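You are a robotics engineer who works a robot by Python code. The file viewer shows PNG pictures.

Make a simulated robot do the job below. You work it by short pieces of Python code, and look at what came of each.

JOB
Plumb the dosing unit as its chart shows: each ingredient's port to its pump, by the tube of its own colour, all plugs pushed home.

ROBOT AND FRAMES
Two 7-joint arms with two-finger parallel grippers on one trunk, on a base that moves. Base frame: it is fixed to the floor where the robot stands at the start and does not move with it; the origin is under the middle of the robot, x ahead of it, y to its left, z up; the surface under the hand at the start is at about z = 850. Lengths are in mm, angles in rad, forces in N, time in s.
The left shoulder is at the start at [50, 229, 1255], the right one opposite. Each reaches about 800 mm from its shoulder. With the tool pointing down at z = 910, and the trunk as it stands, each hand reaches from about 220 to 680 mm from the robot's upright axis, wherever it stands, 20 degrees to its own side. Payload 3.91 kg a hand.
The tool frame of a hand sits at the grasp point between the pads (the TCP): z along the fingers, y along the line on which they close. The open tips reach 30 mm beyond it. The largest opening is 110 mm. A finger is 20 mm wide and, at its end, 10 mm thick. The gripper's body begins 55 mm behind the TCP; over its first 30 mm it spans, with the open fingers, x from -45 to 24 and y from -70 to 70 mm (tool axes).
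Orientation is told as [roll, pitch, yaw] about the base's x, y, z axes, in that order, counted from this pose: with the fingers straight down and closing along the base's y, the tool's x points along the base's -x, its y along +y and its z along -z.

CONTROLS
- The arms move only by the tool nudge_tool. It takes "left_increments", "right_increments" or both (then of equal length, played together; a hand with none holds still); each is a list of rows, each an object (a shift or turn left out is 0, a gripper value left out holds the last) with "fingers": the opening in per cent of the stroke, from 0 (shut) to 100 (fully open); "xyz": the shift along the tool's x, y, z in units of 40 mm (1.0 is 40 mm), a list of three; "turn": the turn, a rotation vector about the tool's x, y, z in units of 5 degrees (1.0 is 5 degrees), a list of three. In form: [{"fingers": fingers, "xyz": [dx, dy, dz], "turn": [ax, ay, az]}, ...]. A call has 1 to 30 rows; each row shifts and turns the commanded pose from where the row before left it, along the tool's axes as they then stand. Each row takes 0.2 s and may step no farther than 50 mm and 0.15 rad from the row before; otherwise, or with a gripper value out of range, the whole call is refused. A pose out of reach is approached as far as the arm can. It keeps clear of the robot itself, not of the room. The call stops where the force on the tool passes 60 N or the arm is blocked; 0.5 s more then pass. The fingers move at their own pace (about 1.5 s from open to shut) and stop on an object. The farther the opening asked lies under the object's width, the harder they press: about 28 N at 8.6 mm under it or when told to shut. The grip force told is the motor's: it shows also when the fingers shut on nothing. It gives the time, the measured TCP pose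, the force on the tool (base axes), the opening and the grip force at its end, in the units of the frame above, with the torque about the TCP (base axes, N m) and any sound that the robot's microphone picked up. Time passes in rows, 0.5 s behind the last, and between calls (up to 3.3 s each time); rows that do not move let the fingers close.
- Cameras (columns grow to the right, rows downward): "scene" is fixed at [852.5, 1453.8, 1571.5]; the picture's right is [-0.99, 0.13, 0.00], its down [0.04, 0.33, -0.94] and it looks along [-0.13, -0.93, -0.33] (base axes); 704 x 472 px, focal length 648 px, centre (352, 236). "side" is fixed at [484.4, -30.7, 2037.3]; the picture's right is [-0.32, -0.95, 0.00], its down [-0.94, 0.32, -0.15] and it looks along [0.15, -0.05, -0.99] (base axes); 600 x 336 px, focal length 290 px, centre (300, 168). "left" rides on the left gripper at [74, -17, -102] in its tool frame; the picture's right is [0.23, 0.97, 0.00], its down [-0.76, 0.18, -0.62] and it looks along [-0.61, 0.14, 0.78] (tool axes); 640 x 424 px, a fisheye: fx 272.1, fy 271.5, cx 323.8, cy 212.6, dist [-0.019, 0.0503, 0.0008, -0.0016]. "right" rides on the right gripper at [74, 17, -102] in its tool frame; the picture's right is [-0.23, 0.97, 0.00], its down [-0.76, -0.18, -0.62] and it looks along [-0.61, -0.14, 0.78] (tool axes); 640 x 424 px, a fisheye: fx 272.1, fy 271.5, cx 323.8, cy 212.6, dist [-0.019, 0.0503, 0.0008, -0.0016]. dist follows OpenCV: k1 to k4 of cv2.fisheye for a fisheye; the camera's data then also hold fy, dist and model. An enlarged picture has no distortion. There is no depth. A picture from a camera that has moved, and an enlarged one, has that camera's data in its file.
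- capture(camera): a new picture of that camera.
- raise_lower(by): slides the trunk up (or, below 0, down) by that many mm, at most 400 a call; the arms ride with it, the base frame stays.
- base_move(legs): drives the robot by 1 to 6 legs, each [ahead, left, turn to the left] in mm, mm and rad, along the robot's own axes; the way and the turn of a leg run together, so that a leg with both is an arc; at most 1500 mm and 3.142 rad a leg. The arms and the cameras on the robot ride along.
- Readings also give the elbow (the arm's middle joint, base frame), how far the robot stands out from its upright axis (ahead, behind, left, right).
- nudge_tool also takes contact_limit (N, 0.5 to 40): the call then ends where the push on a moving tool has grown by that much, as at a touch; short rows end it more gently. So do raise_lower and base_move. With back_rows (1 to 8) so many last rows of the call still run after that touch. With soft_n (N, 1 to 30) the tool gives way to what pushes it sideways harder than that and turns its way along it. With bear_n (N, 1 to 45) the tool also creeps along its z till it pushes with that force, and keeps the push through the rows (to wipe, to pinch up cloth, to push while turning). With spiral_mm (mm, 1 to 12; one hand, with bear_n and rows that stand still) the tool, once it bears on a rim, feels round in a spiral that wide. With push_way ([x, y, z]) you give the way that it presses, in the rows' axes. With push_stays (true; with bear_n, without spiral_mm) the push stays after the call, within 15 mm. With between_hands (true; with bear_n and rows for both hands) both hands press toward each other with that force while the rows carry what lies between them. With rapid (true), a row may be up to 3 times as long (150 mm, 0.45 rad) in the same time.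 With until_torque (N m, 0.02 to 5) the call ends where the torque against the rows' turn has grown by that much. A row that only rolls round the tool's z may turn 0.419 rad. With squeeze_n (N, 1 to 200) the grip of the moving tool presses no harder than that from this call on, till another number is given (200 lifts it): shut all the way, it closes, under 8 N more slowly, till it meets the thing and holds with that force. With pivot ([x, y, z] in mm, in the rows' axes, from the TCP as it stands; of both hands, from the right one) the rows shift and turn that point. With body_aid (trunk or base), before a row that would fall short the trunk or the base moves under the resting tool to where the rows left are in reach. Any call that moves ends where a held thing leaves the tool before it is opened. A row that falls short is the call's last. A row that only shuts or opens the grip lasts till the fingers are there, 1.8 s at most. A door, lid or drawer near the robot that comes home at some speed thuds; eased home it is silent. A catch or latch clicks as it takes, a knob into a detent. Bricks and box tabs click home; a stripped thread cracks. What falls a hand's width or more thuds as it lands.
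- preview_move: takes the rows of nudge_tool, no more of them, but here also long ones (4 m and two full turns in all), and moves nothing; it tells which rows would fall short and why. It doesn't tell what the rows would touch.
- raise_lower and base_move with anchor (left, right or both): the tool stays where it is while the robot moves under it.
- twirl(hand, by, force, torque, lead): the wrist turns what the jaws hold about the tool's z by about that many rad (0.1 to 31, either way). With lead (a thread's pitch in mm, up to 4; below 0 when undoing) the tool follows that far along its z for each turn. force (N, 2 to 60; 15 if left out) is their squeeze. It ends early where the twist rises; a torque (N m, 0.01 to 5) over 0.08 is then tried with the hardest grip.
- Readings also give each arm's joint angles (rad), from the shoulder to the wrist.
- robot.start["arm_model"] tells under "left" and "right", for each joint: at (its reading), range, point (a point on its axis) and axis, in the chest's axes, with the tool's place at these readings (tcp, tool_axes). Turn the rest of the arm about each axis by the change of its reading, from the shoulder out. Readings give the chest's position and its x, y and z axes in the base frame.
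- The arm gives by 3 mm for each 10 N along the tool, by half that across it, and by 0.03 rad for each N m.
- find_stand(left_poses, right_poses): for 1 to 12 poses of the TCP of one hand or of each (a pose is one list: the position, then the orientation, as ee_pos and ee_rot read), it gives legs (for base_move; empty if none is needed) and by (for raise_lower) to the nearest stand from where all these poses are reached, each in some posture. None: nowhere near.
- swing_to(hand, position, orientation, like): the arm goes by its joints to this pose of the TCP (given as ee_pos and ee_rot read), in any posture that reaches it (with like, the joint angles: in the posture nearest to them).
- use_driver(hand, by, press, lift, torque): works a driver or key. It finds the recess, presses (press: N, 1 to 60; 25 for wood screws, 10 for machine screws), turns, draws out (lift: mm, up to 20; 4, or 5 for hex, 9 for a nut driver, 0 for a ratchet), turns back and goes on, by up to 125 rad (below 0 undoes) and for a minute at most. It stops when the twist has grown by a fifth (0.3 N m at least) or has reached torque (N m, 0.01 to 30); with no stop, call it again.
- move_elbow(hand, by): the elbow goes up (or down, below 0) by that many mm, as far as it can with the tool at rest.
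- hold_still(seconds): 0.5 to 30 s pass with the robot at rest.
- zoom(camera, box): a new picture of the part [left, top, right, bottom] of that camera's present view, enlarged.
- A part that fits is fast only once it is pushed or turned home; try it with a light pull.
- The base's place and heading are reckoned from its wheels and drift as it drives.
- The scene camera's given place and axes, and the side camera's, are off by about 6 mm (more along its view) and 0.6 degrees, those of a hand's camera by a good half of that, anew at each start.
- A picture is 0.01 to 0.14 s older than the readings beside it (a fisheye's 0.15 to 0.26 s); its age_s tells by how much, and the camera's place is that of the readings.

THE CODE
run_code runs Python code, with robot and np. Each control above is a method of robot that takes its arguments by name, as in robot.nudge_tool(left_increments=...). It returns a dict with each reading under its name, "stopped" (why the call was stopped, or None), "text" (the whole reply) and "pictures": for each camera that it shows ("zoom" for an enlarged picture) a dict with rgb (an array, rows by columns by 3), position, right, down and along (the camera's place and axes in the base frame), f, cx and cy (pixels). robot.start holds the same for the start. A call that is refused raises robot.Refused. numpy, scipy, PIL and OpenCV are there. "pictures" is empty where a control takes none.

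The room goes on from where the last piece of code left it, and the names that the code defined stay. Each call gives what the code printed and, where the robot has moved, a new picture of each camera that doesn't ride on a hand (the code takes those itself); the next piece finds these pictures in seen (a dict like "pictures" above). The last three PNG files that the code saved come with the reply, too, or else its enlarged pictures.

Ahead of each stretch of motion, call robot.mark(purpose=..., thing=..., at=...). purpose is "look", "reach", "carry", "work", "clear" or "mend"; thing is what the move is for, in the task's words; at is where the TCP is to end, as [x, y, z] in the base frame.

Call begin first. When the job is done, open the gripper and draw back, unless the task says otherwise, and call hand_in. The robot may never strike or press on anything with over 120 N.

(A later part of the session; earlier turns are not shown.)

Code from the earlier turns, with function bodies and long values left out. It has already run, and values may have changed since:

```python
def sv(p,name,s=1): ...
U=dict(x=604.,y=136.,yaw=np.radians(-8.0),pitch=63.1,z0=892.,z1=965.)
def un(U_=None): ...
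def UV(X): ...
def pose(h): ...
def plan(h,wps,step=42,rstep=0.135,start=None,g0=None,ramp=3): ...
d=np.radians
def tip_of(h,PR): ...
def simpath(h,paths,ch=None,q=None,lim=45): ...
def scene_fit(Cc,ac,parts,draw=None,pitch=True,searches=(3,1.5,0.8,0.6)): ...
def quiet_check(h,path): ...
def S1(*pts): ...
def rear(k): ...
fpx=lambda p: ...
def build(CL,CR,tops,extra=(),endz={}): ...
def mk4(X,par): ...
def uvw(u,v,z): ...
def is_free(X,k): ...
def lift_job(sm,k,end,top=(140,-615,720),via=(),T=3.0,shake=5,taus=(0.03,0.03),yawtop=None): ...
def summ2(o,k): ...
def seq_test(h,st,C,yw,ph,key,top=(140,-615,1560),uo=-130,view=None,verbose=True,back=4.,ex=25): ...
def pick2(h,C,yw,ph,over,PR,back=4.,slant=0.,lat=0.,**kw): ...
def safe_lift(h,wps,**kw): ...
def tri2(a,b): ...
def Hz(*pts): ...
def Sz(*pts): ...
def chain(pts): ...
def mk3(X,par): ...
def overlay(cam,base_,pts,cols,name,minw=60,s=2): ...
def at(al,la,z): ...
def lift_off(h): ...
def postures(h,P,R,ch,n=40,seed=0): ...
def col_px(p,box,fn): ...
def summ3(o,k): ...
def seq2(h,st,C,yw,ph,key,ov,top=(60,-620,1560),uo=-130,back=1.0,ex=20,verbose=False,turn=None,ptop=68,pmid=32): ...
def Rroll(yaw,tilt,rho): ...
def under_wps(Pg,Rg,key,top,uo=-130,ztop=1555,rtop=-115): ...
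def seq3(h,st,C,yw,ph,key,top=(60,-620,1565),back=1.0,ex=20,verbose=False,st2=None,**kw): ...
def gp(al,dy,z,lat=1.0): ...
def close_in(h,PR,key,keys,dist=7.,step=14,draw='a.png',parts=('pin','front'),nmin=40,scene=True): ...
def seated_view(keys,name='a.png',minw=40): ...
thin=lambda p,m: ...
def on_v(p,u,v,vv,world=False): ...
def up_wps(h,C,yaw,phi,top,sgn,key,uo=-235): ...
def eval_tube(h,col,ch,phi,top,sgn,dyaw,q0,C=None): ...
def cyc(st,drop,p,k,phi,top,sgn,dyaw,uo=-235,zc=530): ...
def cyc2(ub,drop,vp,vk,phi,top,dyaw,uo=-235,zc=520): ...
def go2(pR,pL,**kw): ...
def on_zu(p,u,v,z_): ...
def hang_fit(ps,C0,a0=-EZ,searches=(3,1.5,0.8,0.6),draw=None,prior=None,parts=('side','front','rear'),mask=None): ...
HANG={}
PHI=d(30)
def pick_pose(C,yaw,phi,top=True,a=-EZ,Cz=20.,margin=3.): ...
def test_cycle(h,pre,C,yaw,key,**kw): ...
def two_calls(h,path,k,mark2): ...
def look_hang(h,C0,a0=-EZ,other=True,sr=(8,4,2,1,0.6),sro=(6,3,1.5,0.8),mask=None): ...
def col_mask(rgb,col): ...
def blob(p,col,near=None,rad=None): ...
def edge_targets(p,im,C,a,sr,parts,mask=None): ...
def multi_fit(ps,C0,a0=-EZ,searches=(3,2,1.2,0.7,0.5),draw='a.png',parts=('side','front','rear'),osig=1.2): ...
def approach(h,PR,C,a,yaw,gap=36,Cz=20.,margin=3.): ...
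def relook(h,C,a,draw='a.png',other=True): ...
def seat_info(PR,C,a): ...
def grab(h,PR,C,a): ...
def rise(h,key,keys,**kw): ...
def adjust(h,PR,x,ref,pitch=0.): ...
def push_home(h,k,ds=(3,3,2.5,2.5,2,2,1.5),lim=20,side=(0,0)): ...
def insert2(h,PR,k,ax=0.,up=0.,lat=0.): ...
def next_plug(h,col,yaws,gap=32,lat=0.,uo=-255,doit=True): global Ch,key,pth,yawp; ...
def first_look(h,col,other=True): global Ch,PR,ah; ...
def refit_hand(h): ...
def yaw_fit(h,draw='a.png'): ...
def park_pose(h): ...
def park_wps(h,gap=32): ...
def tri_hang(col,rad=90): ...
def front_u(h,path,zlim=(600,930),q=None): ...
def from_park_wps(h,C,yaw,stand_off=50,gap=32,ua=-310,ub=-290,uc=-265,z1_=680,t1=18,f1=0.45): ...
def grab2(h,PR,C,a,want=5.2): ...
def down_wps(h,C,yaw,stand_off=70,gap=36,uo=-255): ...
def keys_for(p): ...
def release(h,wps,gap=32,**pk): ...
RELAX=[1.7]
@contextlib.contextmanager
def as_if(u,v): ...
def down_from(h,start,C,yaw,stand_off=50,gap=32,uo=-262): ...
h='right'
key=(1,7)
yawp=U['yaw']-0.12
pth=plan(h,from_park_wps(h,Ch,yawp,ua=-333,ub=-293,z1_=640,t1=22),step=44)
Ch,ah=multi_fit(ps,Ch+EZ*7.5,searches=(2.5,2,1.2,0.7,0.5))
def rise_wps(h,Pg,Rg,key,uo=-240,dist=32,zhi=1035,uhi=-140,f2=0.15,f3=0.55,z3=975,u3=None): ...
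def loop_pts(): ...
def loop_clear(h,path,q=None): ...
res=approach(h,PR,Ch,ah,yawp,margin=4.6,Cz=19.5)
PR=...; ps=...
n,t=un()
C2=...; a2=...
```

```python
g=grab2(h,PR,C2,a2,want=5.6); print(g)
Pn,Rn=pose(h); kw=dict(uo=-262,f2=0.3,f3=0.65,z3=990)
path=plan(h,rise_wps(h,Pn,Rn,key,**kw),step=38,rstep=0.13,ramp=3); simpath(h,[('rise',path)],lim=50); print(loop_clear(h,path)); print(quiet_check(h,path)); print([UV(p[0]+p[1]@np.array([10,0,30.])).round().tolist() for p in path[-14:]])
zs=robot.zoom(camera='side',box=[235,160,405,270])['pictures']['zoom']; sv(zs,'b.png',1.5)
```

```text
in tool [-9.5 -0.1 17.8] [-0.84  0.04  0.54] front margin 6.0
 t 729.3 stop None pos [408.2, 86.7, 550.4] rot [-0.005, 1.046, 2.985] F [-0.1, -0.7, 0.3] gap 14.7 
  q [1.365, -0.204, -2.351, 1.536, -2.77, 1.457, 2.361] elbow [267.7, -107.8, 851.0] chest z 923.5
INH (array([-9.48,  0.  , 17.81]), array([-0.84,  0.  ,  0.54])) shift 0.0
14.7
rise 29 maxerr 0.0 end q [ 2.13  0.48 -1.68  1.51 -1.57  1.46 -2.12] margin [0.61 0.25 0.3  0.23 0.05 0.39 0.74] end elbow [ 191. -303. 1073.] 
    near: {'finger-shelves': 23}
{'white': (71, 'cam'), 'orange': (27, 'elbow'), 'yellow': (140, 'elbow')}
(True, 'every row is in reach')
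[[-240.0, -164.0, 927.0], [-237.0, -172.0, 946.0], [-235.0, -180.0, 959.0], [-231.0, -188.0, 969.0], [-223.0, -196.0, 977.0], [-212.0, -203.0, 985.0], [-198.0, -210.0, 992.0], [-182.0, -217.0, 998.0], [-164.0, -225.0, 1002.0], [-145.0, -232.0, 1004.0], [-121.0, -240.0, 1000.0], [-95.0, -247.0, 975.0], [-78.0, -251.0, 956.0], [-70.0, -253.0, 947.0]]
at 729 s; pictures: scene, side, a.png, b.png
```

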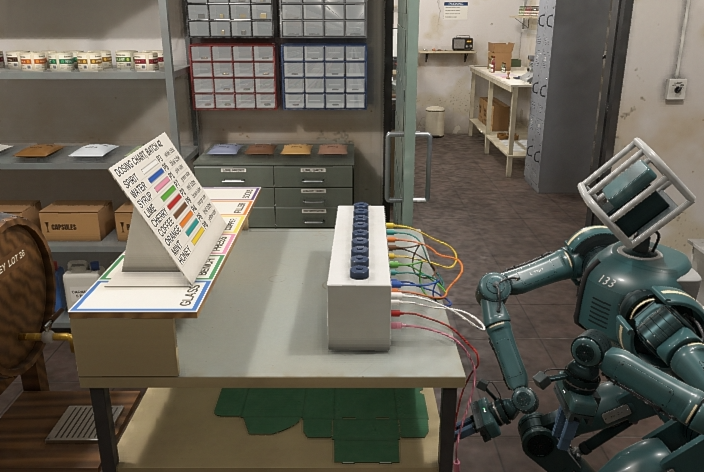

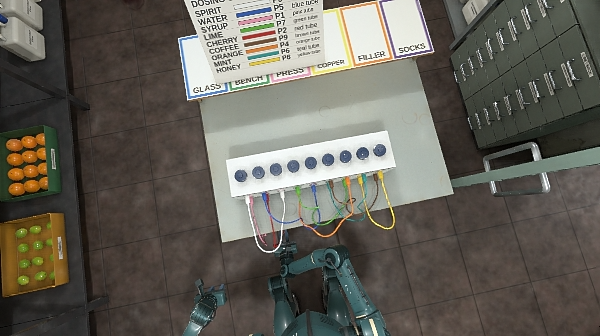

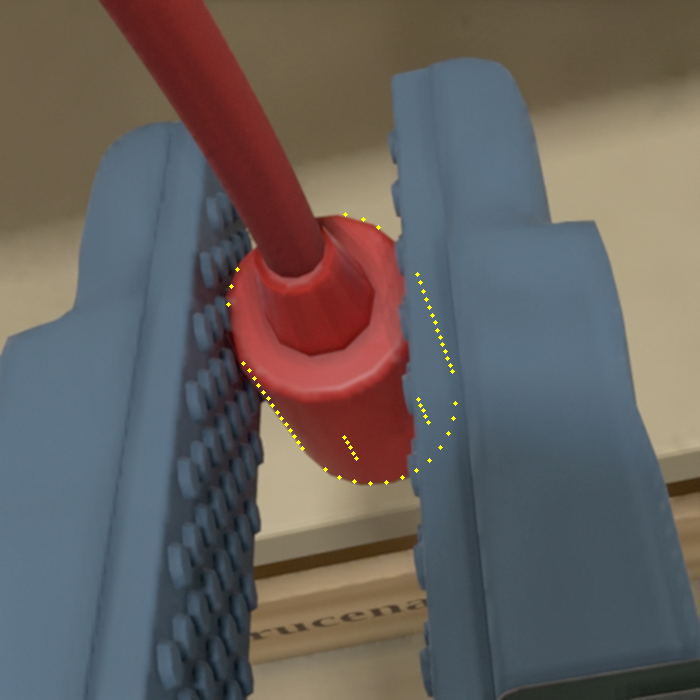

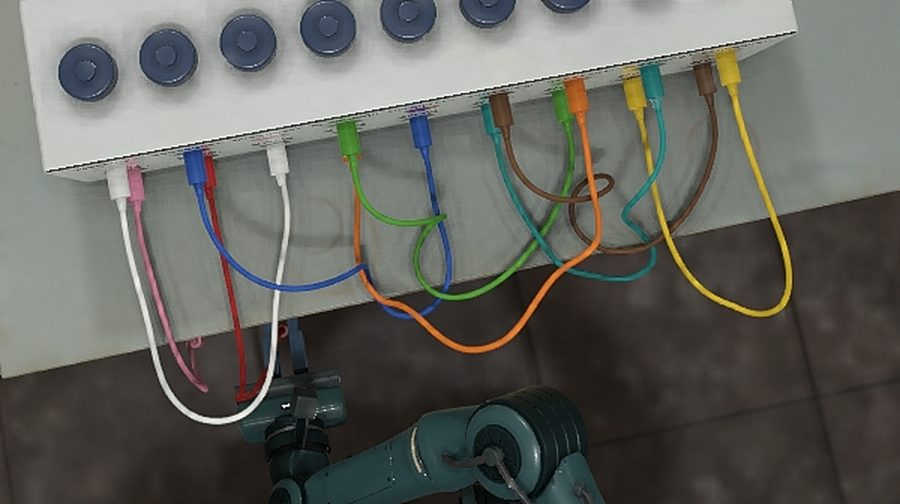

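```python
kw=dict(uo=-262,f2=0.3,f3=0.65,z3=990,uhi=-120,zhi=1040,dist=28)
path=plan(h,rise_wps(h,Pn,Rn,key,**kw),step=38,rstep=0.13,ramp=3); print([UV(p[0]+p[1]@np.array([10,0,30.])).round().tolist() for p in path[-6:]])
ringkeys=keys_for(5)
PR=rise(h,key,ringkeys,**kw)
if PR is not None:
    tp,aw=tip_of(h,PR); x=scene_fit(tp-28*aw,aw,('pin','front'),draw='a.png',pitch=False,searches=(4,2,1,0.6))
```

```text
[[-149.0, -224.0, 1006.0], [-128.0, -231.0, 1009.0], [-106.0, -239.0, 1007.0], [-84.0, -247.0, 979.0], [-72.0, -251.0, 958.0], [-66.0, -253.0, 947.0]]
rise 29 maxerr 0.0 end q [ 2.13  0.47 -1.68  1.49 -1.57  1.46 -2.13] margin [0.61 0.25 0.3  0.23 0.05 0.39 0.74] end elbow [ 192. -301. 1073.] 
    near: {'finger-shelves': 23}
preview 30 rows: every row is in reach
 t 735.7 stop None pos [493.0, -99.6, 975.2] rot [0.005, -0.569, -0.147] F [-0.6, -0.1, 0.8] gap 14.2 
  q [2.154, 0.476, -1.724, 1.497, -1.545, 1.421, -2.124] elbow [190.6, -300.9, 1078.9] chest z 924.9
  err [ 1.07  0.36 -2.86] [ 4.1 -1.1  2.2]
right (1, 3) [0. 0.] n72; (1, 4) [-0.   0.1] n59; (1, 5) [0.3 0. ] n24 REJ; (1, 6) [0.2 0.1] n26 REJ; (1, 7) [-0. -0.] n58; (0, 4) [-0. -0.] n54; (0, 5) [0.  0.2] n32 REJ; (0, 6) [0. 0.] n54
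  U x,y,yaw 601.7 139.1 -0.1465 z0 891.9 e [ 0.33  0.54 -0.47 -0.28  0.47  0.93]
tip-socket (in,left,up) [-26.6   0.7   1.3] axis yaw,pitch deg [0.2  0.01]
tip-socket (in,left,up) [-27.2    0.91   0.52] axis yaw,pitch deg [0.13 0.03]
scene fit up,axial [-0.8  -3.77] pitch deg -2.0 13 16
scene fit up,axial [-0.75 -3.71] pitch deg -0.0 13 16
at 736 s; pictures: scene, side, c.png, b.png, a.png
```

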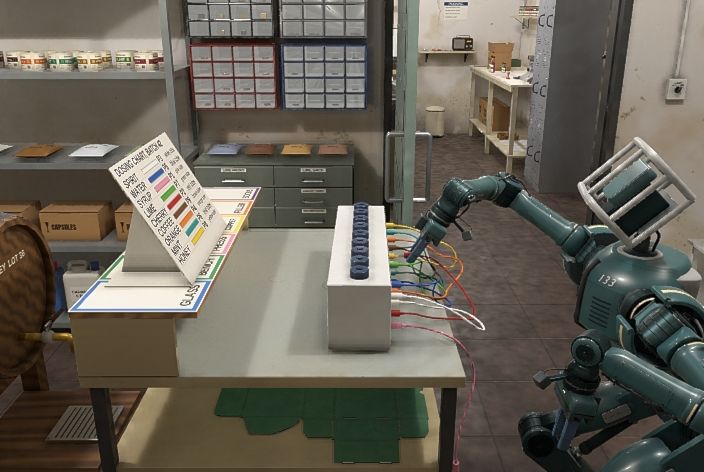

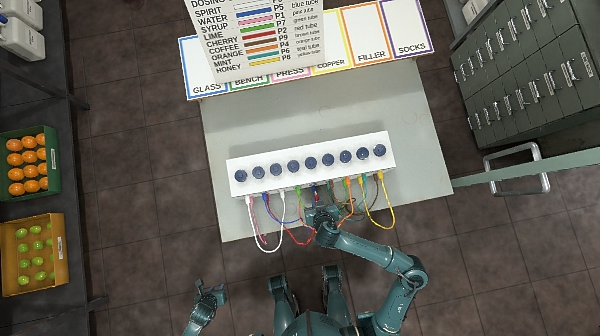

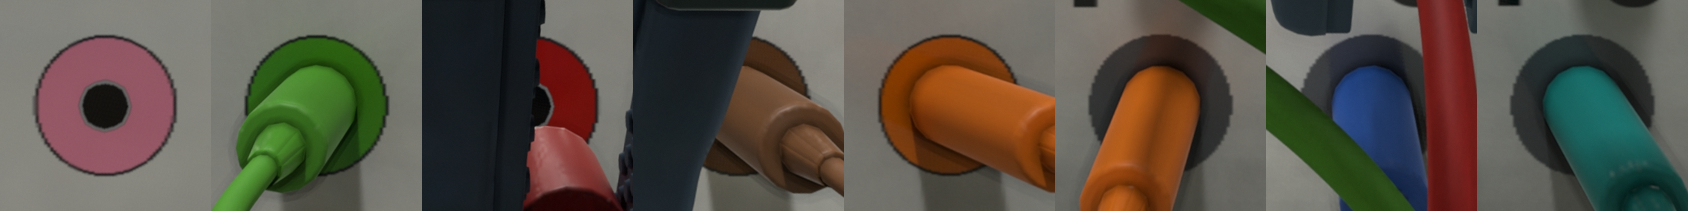

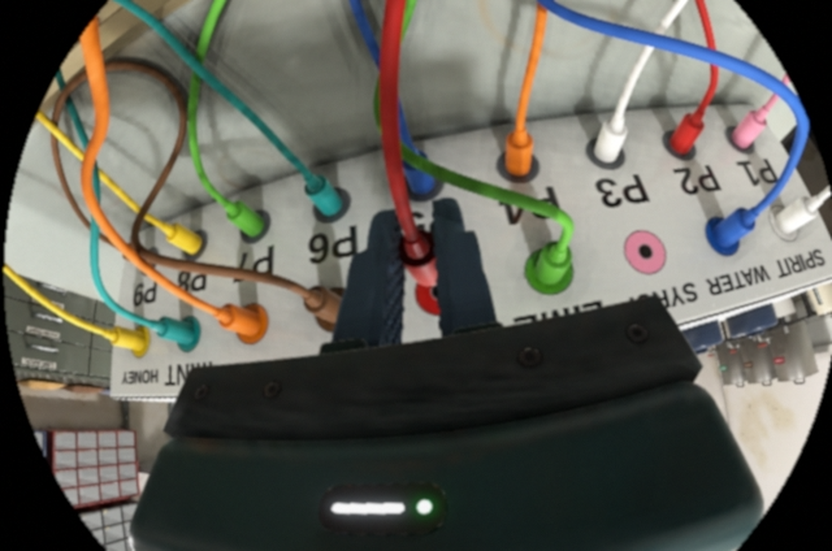

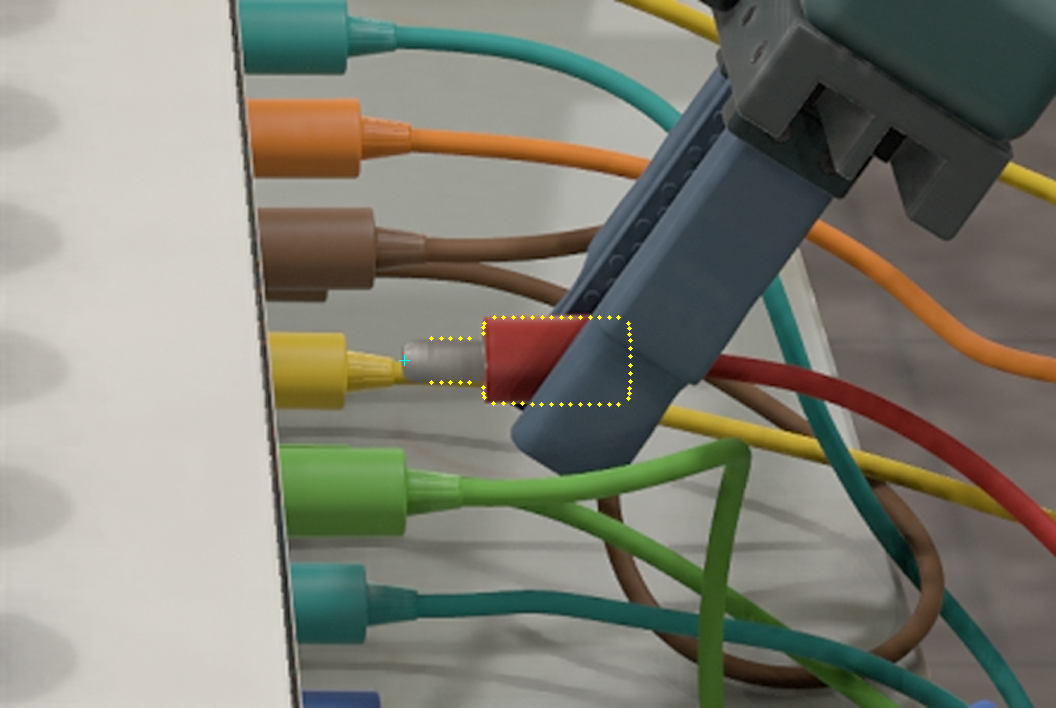

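```python
adjust(h,PR,[x[0],x[1]-0.15],[-1.05,-1.45])
PR=close_in(h,PR,key,ringkeys)
```

```text
INH (array([-9.64,  0.  , 17.56]), array([-0.84, -0.  ,  0.54]))
INH [-7.61  0.   16.26] front margin 3.6
 t 737.1 stop None pos [514.2, -102.9, 973.6] rot [0.004, -0.568, -0.143] F [0.2, 0.6, -0.6] gap 14.2 
  q [2.126, 0.445, -1.728, 1.407, -1.552, 1.405, -2.182] elbow [197.2, -293.3, 1075.4] chest z 924.9
right (1, 3) [-0. -0.] n72; (1, 4) [0. 0.] n56; (1, 5) [ 0.3 -0. ] n23 REJ; (1, 6) [0.1 0.1] n41; (1, 7) [-0.  0.] n57; (0, 4) [0. 0.] n31 REJ; (0, 5) [-0.2 -0.1] n46; (0, 6) [ 0. -0.] n55
  U x,y,yaw 601.6 139.1 -0.1466 z0 892.0 e [-0.17 -0.77  0.32  0.87 -0.37 -1.37]
tip-socket (in,left,up) [-7.84 -1.31 -0.76] axis yaw,pitch deg [0.27 0.08]
tip-socket (in,left,up) [-8.28  0.79 -0.9 ] axis yaw,pitch deg [0.39 0.09]
  clearance {'finger-unit': 26}
scene fit up,axial [-1.09 -1.64] pitch deg -0.0 13 16
at 738 s; pictures: scene, side, a.png, b.png
```

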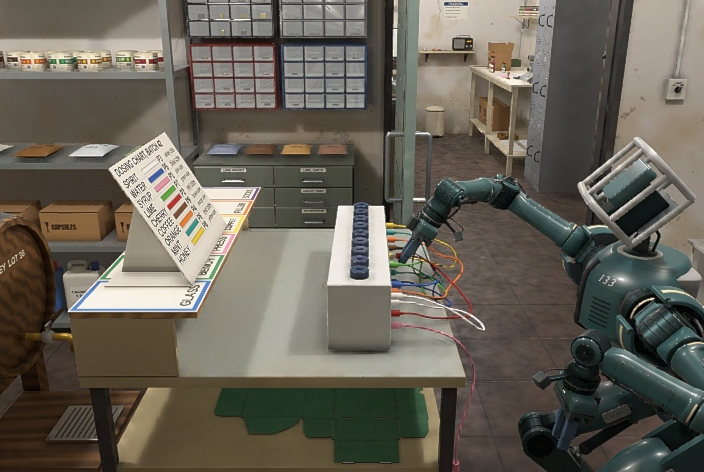

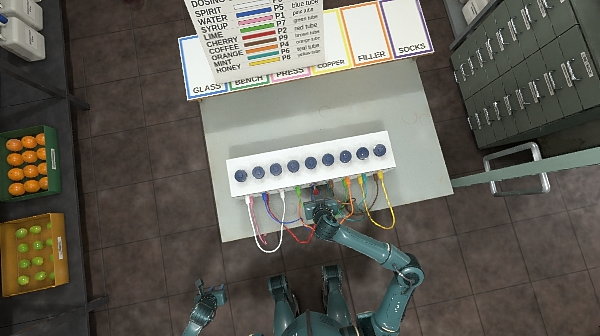

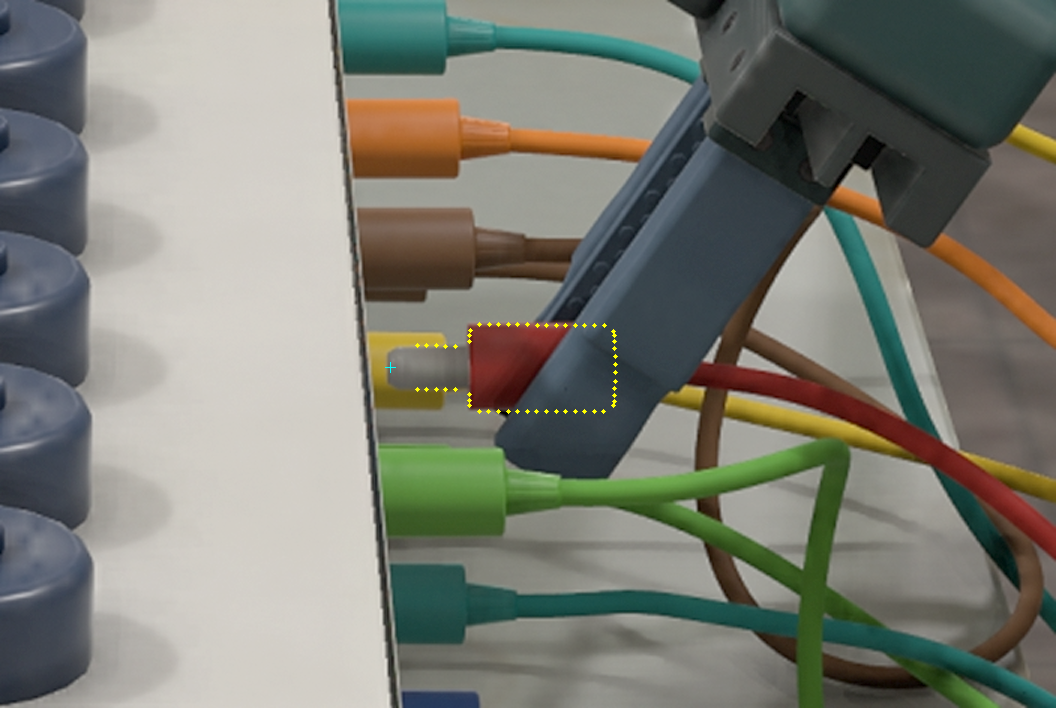

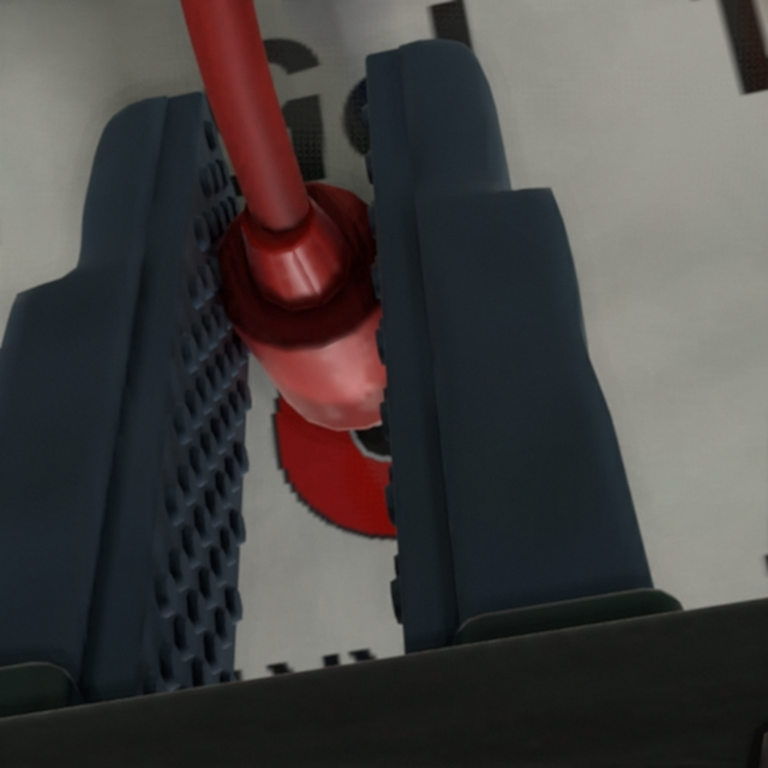

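```python
ok=insert2(h,PR,key,lat=-0.1,ax=0.); print(ok); seated_view([(1,5),(1,4),(1,6)],'c.png',minw=60)
b=robot.capture(camera=h)['pictures'][h]; sv(b,'b.png',1.3)
```

```text
feel: stop False F [-3.69  0.36 -1.  ] depth 6.8
tip-socket (in,left,up) [ 6.35 -1.2  -0.17] axis yaw,pitch deg [-0.18 -0.14]
  push F [-22.37  -3.2   -3.4 ] stop False ['heard: snap']
tip-socket (in,left,up) [13.87 -0.3  -0.44] axis yaw,pitch deg [-0.3  -0.77]
  pull F [ 2.36  1.16 -0.1 ] []
tip-socket (in,left,up) [13.54  1.09 -1.21] axis yaw,pitch deg [-0.27  0.2 ]
True
at 742 s; pictures: scene, side, c.png, b.png
```

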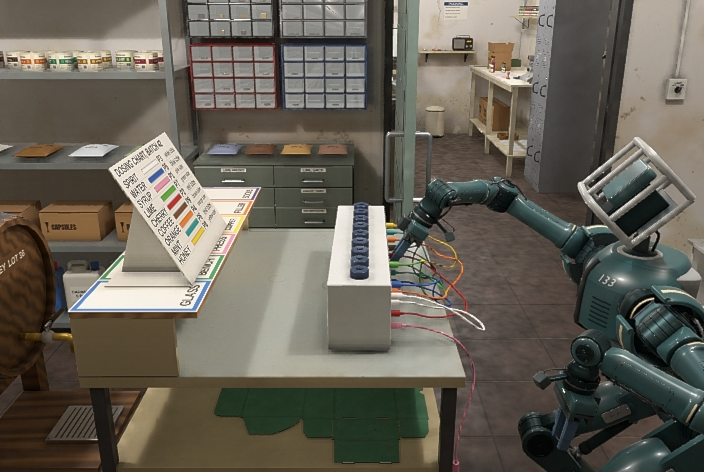

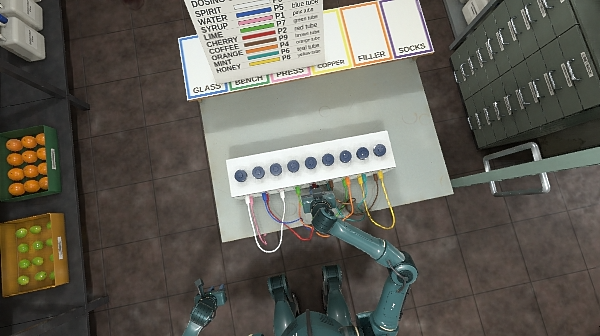

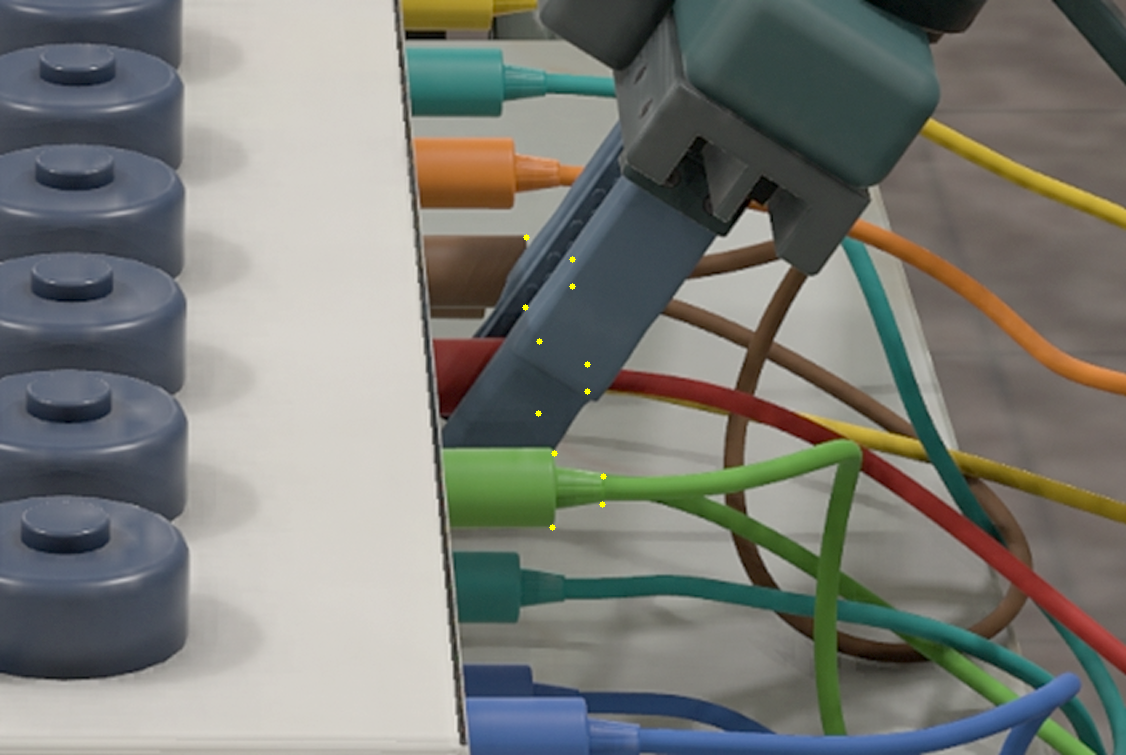

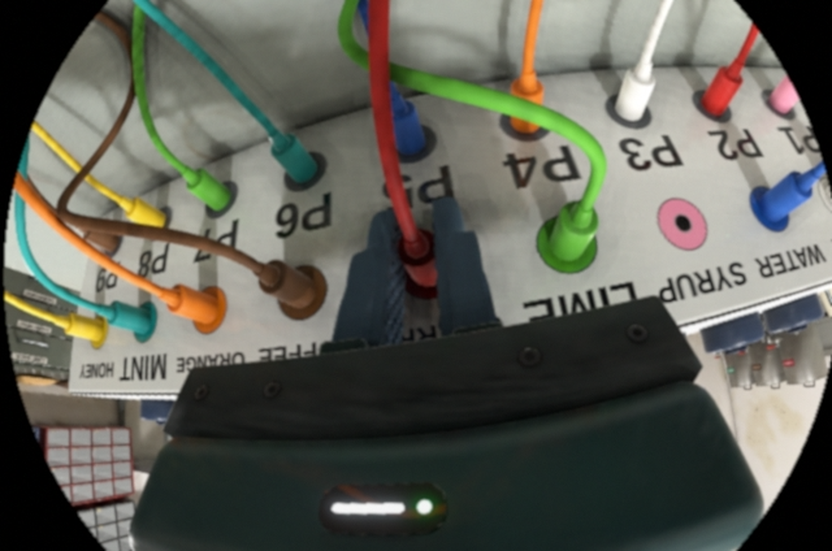

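```python
HANG['pink']=(-167,17,522)
for dys in([0.1],[0.2],[0.3]):
    uo=-285
    res=next_plug(h,'pink',dys,uo=uo,doit=False); yy=U['yaw']+dys[0]; print(uo,yawp is not None,loop_clear(h,pth)); q_=simpath(h,[('down',pth)])
    Pg,Rg,inh=pick_pose(Ch,yy,PHI)
    for kw in(dict(uo=-282,f2=0.3,f3=0.7,z3=990),):
        up=plan(h,rise_wps(h,Pg,Rg,key,**kw),start=(Pg,Rg)); print('  up',kw,loop_clear(h,up,q_),test_cycle(h,pth,Ch,yy,key,**kw)[0]); simpath(h,[('up',up)],q=q_)
```

```text
0.1 (True, 10, 21, 'every row is in reach')
-285 True {'white': (42, 'finger'), 'orange': (40, 'elbow'), 'yellow': (183, 'elbow')}
down 30 maxerr 15.7 end q [ 1.26 -0.35 -2.27  1.42 -2.77  1.45  2.22] margin [0.59 0.05 0.29 0.43 0.09 0.41 0.77] end elbow [254. -63. 824.] 
    near: {'finger-unit': 4, 'box-unit': 41, 'body-unit': 44}
  up {'uo': -282, 'f2': 0.3, 'f3': 0.7, 'z3': 990} {'white': (26, 'finger'), 'orange': (35, 'elbow'), 'yellow': (200, 'elbow')} True
up 27 maxerr 0.0 end q [ 2.13  0.12 -1.69  1.25 -1.54  1.45 -2.01] margin [0.58 0.05 0.34 0.5  0.03 0.42 0.89] end elbow [ 230. -197. 1088.] 
    near: {'finger-shelves': 19}
0.2 (True, 10, 21, 'every row is in reach')
-285 True {'white': (42, 'finger'), 'orange': (30, 'elbow'), 'yellow': (183, 'elbow')}
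down 29 maxerr 5.3 end q [ 1.28 -0.35 -2.34  1.44 -2.83  1.39  2.26] margin [0.59 0.05 0.23 0.4  0.03 0.41 0.75] end elbow [256. -63. 829.] 
    near: {'finger-unit': 4, 'box-unit': 41, 'body-unit': 44}
  up {'uo': -282, 'f2': 0.3, 'f3': 0.7, 'z3': 990} {'white': (26, 'finger'), 'orange': (29, 'elbow'), 'yellow': (187, 'elbow')} True
up 27 maxerr 0.0 end q [ 2.13  0.12 -1.69  1.25 -1.54  1.45 -2.01] margin [0.59 0.05 0.26 0.48 0.03 0.45 0.84] end elbow [ 230. -197. 1088.] 
    near: {'finger-shelves': 17}
0.3 (True, 10, 25, 'every row is in reach')
-285 True {'white': (43, 'finger'), 'orange': (25, 'elbow'), 'yellow': (165, 'elbow')}
down 29 maxerr 4.3 end q [ 1.37 -0.37 -2.43  1.5  -2.82  1.31  2.33] margin [0.6  0.03 0.14 0.36 0.04 0.41 0.67] end elbow [262. -60. 852.] 
    near: {'finger-unit': 4, 'box-unit': 41, 'body-unit': 44}
  up {'uo': -282, 'f2': 0.3, 'f3': 0.7, 'z3': 990} {'white': (27, 'finger'), 'orange': (25, 'elbow'), 'yellow': (175, 'elbow')} True
up 26 maxerr 0.1 end q [ 2.13  0.12 -1.69  1.25 -1.54  1.45 -2.01] margin [0.59 0.05 0.19 0.45 0.03 0.45 0.78] end elbow [ 230. -197. 1088.] 
    near: {'finger-shelves': 15}
at 742 s; pictures: scene, side
```

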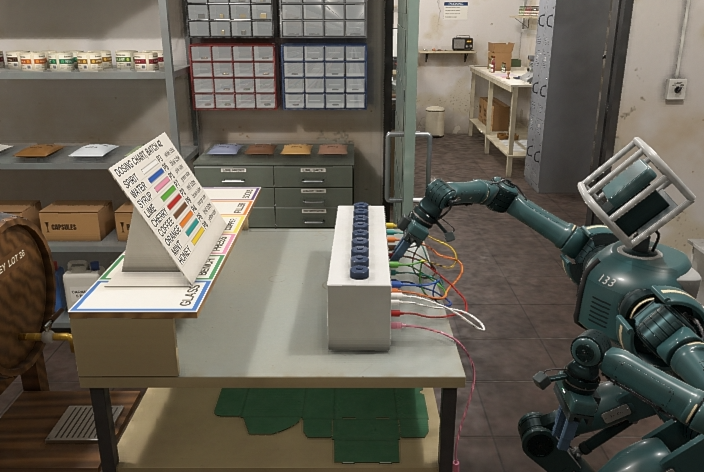

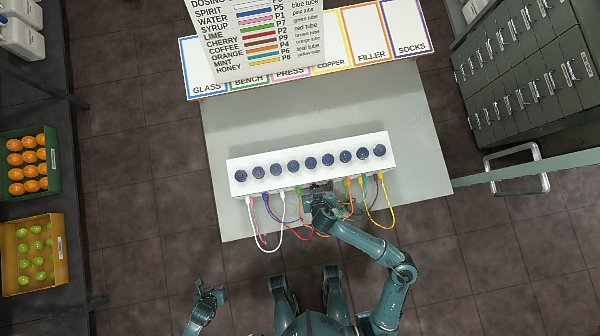

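```python
res=next_plug(h,'pink',[0.25,0.3],uo=-283); seated_view([(1,5),(1,4),(1,6)],'c.png',minw=60)
```

```text
0.25 (True, 10, 25, 'every row is in reach')
 t 748.7 stop None pos [368.7, 172.5, 537.8] rot [0.0, 1.042, -3.039] F [-0.4, -0.2, 0.2] gap 32.0 
  q [1.293, -0.346, -2.372, 1.475, -2.871, 1.377, 2.278] elbow [253.6, -65.4, 833.1] chest z 924.3
  err [-5.35 -1.1   2.14]
tri [-167.7   16.   523.9] [0.5, 0.5] blobs 61 24
hang [-167.1   16.4  517.5] axis(u,v) [-4.6 -4.4] other off [ 1.  -0.8 -0. ]
at 749 s; pictures: scene, side, b.png, a.png, c.png
```

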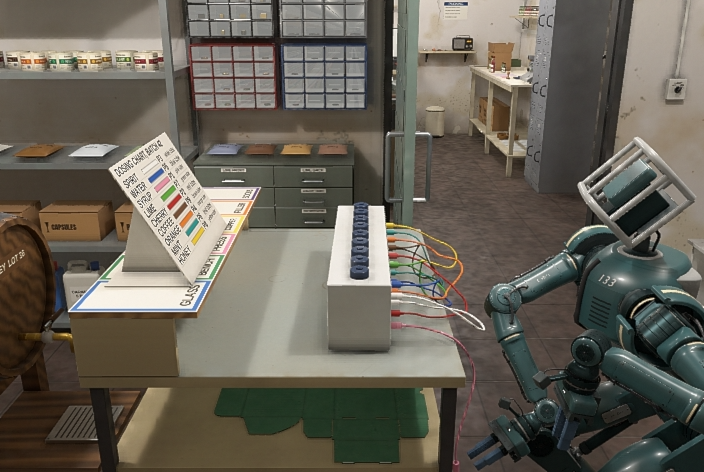

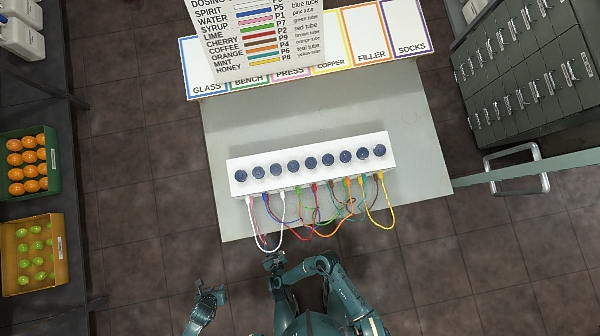

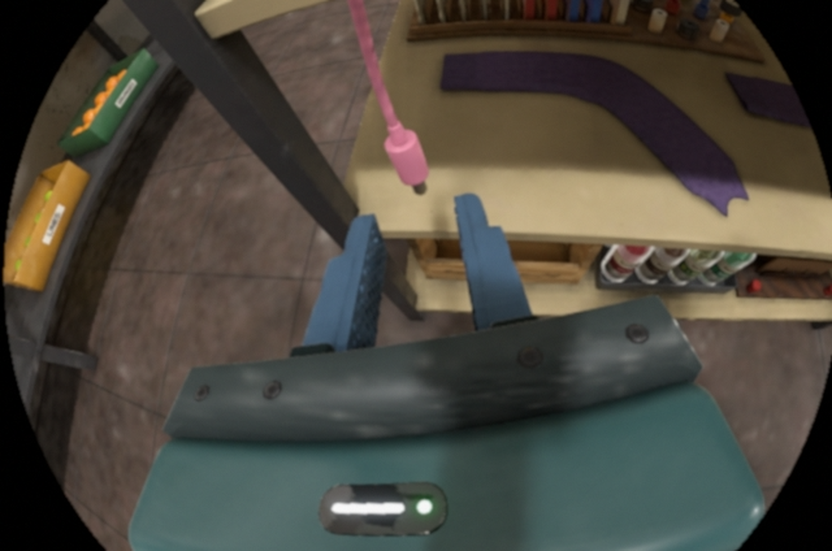

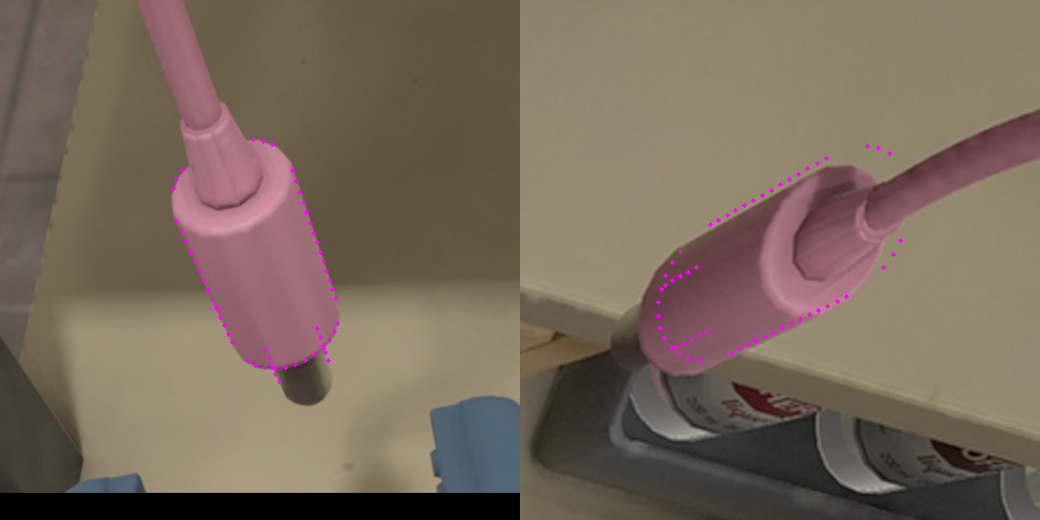

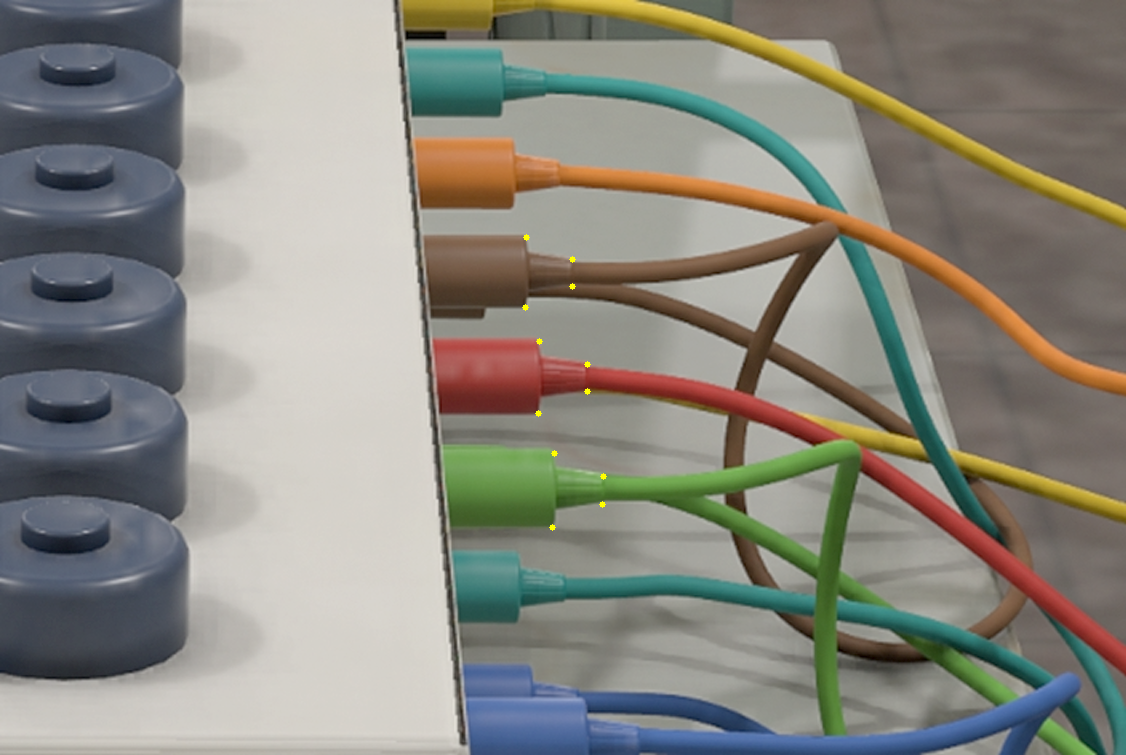

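```python
ps,PR=relook(h,Ch,ah)
for s_ in((6,4,2,1.2,0.7,0.5),):
    C3,a3=multi_fit(ps,Ch,ah,searches=s_,osig=4.)
C4,a4=multi_fit(ps[:1],Ch,ah,searches=(1.5,1.2,0.7,0.5),draw='b.png')
for phi in(30,34):
    Pg,Rg,inh=pick_pose(C4,yawp,d(phi),a=a4,Cz=19.5,margin=4.6); print(phi,inh,quiet_check(h,plan(h,[(Pg,Rg,None)],step=17,ramp=2)))
```

```text
hang [-167.2   16.3  517.6] axis(u,v) [-4.8 -4.1] other off [ 0.1 -1.  -4.1]
hang [-167.8   16.1  518.3] axis(u,v) [-3.2 -3.7] other off []
30 (array([-5.77,  0.  , 19.5 ]), array([-0.9 ,  0.  ,  0.44])) (True, 'every row is in reach')
34 (array([-6.36,  0.  , 19.5 ]), array([-0.87,  0.  ,  0.5 ])) (True, 'every row is in reach')
at 749 s; pictures: scene, side, a.png, b.png
```

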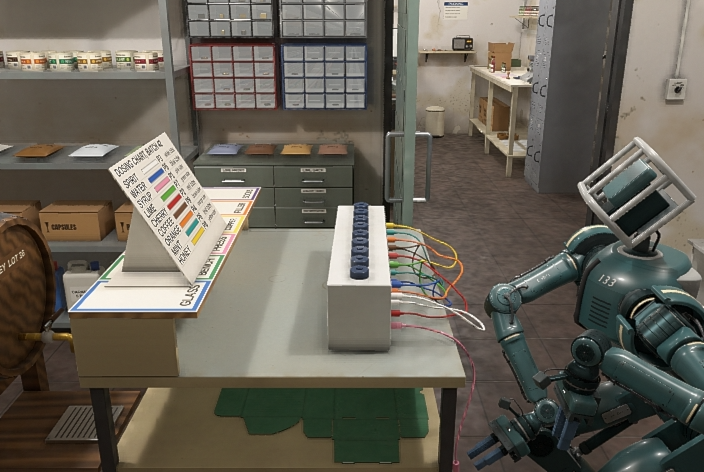

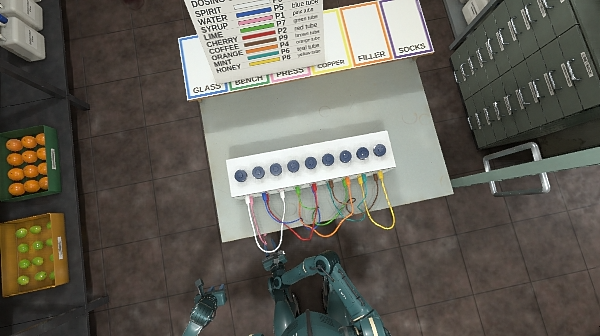

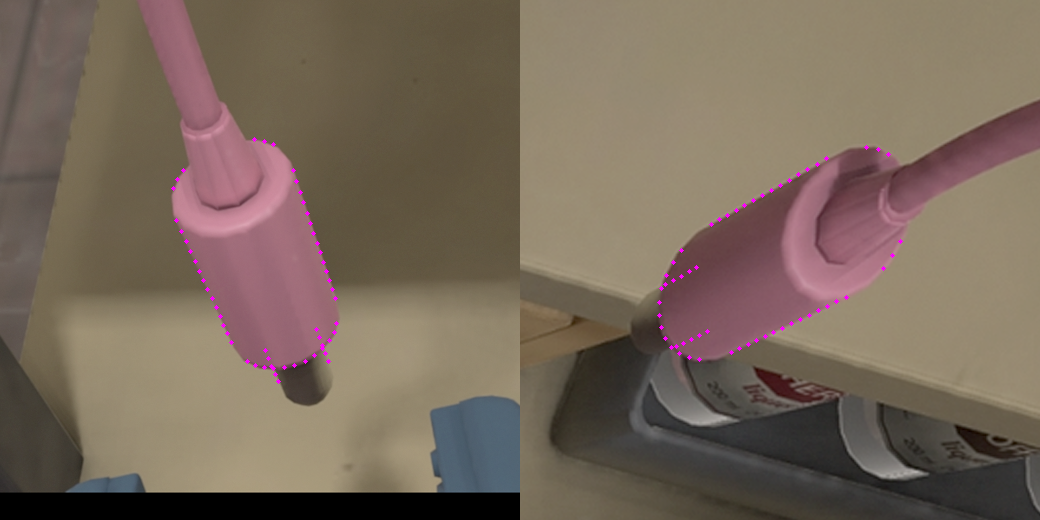

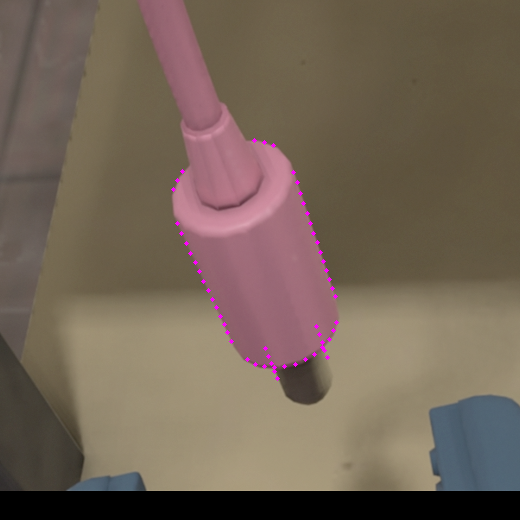

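```python
PHI=d(34); Ch,ah=C3,a3
res=approach(h,PR,Ch,ah,yawp,margin=4.4,Cz=20)
if res is not None:
    ps,PR=relook(h,Ch,ah); C2,a2=multi_fit(ps[:1],Ch,ah,searches=(1.5,1.2,0.7,0.5)); seat_info(PR,C2,a2)
    b=robot.capture(camera=h)['pictures'][h]; sv(b,'b.png',1.3)
```

```text
preview 5 rows: every row is in reach
 t 750.6 stop None pos [426.2, 179.6, 533.3] rot [0.006, 0.977, -3.037] F [0.3, -0.9, -0.2] gap 32.0 
  q [1.244, -0.305, -2.257, 1.269, -2.848, 1.176, 2.086] elbow [256.1, -76.8, 821.4] chest z 925.6
hang [-167.3   16.7  516.7] axis(u,v) [-5.6 -4.7] other off []
in tool [-6.1  0.7 19.3] [-0.89  0.05  0.46] front margin 4.7
at 751 s; pictures: scene, side, a.png, b.png
```

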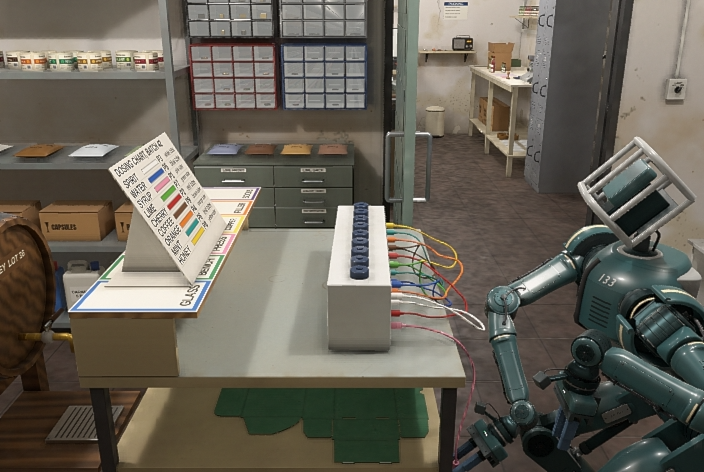

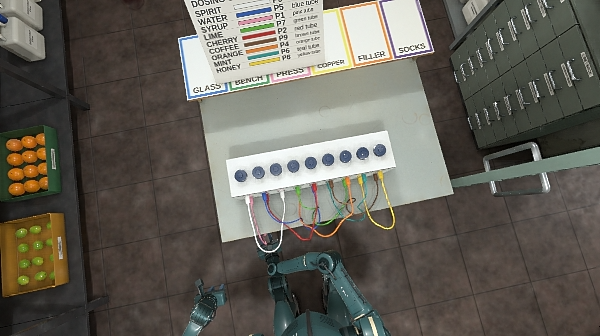

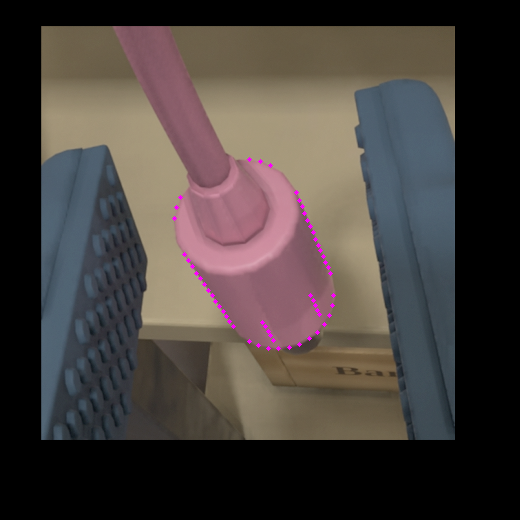

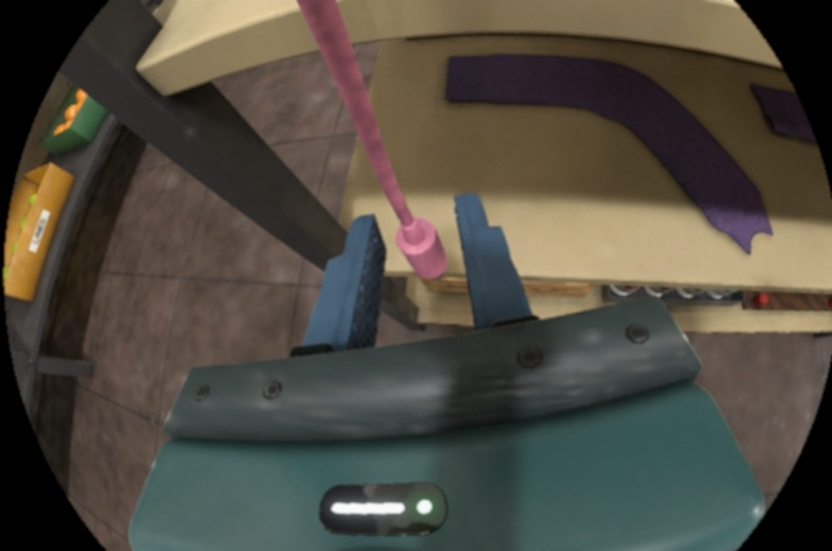

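```python
g=grab2(h,PR,C2,a2,want=5.8); print(g)
Pn,Rn=pose(h); kw=dict(uo=-282,f2=0.35,f3=0.75,z3=990,uhi=-125,zhi=1040,dist=30)
path=plan(h,rise_wps(h,Pn,Rn,key,**kw),step=38,rstep=0.13,ramp=3); simpath(h,[('rise',path)],lim=50); print(loop_clear(h,path)); print(quiet_check(h,path)); print([UV(p[0]+p[1]@np.array([10,0,30.])).round().tolist() for p in path[-16:]])
zs=robot.zoom(camera='side',box=[235,160,405,270])['pictures']['zoom']; sv(zs,'b.png',1.5)
```

```text
in tool [-6.1  0.7 19.3] [-0.89  0.05  0.46] front margin 4.7
 t 752.4 stop None pos [426.4, 179.5, 534.4] rot [0.004, 0.977, -3.037] F [0.2, -0.1, 0.3] gap 14.6 
  q [1.246, -0.304, -2.257, 1.272, -2.848, 1.18, 2.086] elbow [254.7, -74.3, 823.2] chest z 925.6
INH (array([-7.09,  0.  , 19.86]), array([-0.89,  0.  ,  0.46])) shift 1.1241351681806728
14.6
rise 27 maxerr 0.0 end q [ 2.13  0.08 -1.68  1.12 -1.46  1.51 -2.1 ] margin [0.59 0.11 0.34 0.44 0.04 0.45 0.9 ] end elbow [ 232. -185. 1088.] 
    near: {'finger-shelves': 13}
{'white': (29, 'finger'), 'orange': (26, 'elbow'), 'yellow': (175, 'elbow')}
(True, 'every row is in reach')
[[-267.0, -41.0, 849.0], [-265.0, -48.0, 877.0], [-263.0, -56.0, 903.0], [-261.0, -64.0, 927.0], [-258.0, -72.0, 947.0], [-255.0, -80.0, 961.0], [-248.0, -87.0, 972.0], [-234.0, -92.0, 982.0], [-213.0, -96.0, 991.0], [-189.0, -100.0, 999.0], [-163.0, -104.0, 1005.0], [-137.0, -108.0, 1008.0], [-113.0, -114.0, 1008.0], [-89.0, -121.0, 982.0], [-75.0, -124.0, 962.0], [-69.0, -126.0, 951.0]]
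at 752 s; pictures: scene, side, a.png, b.png
```

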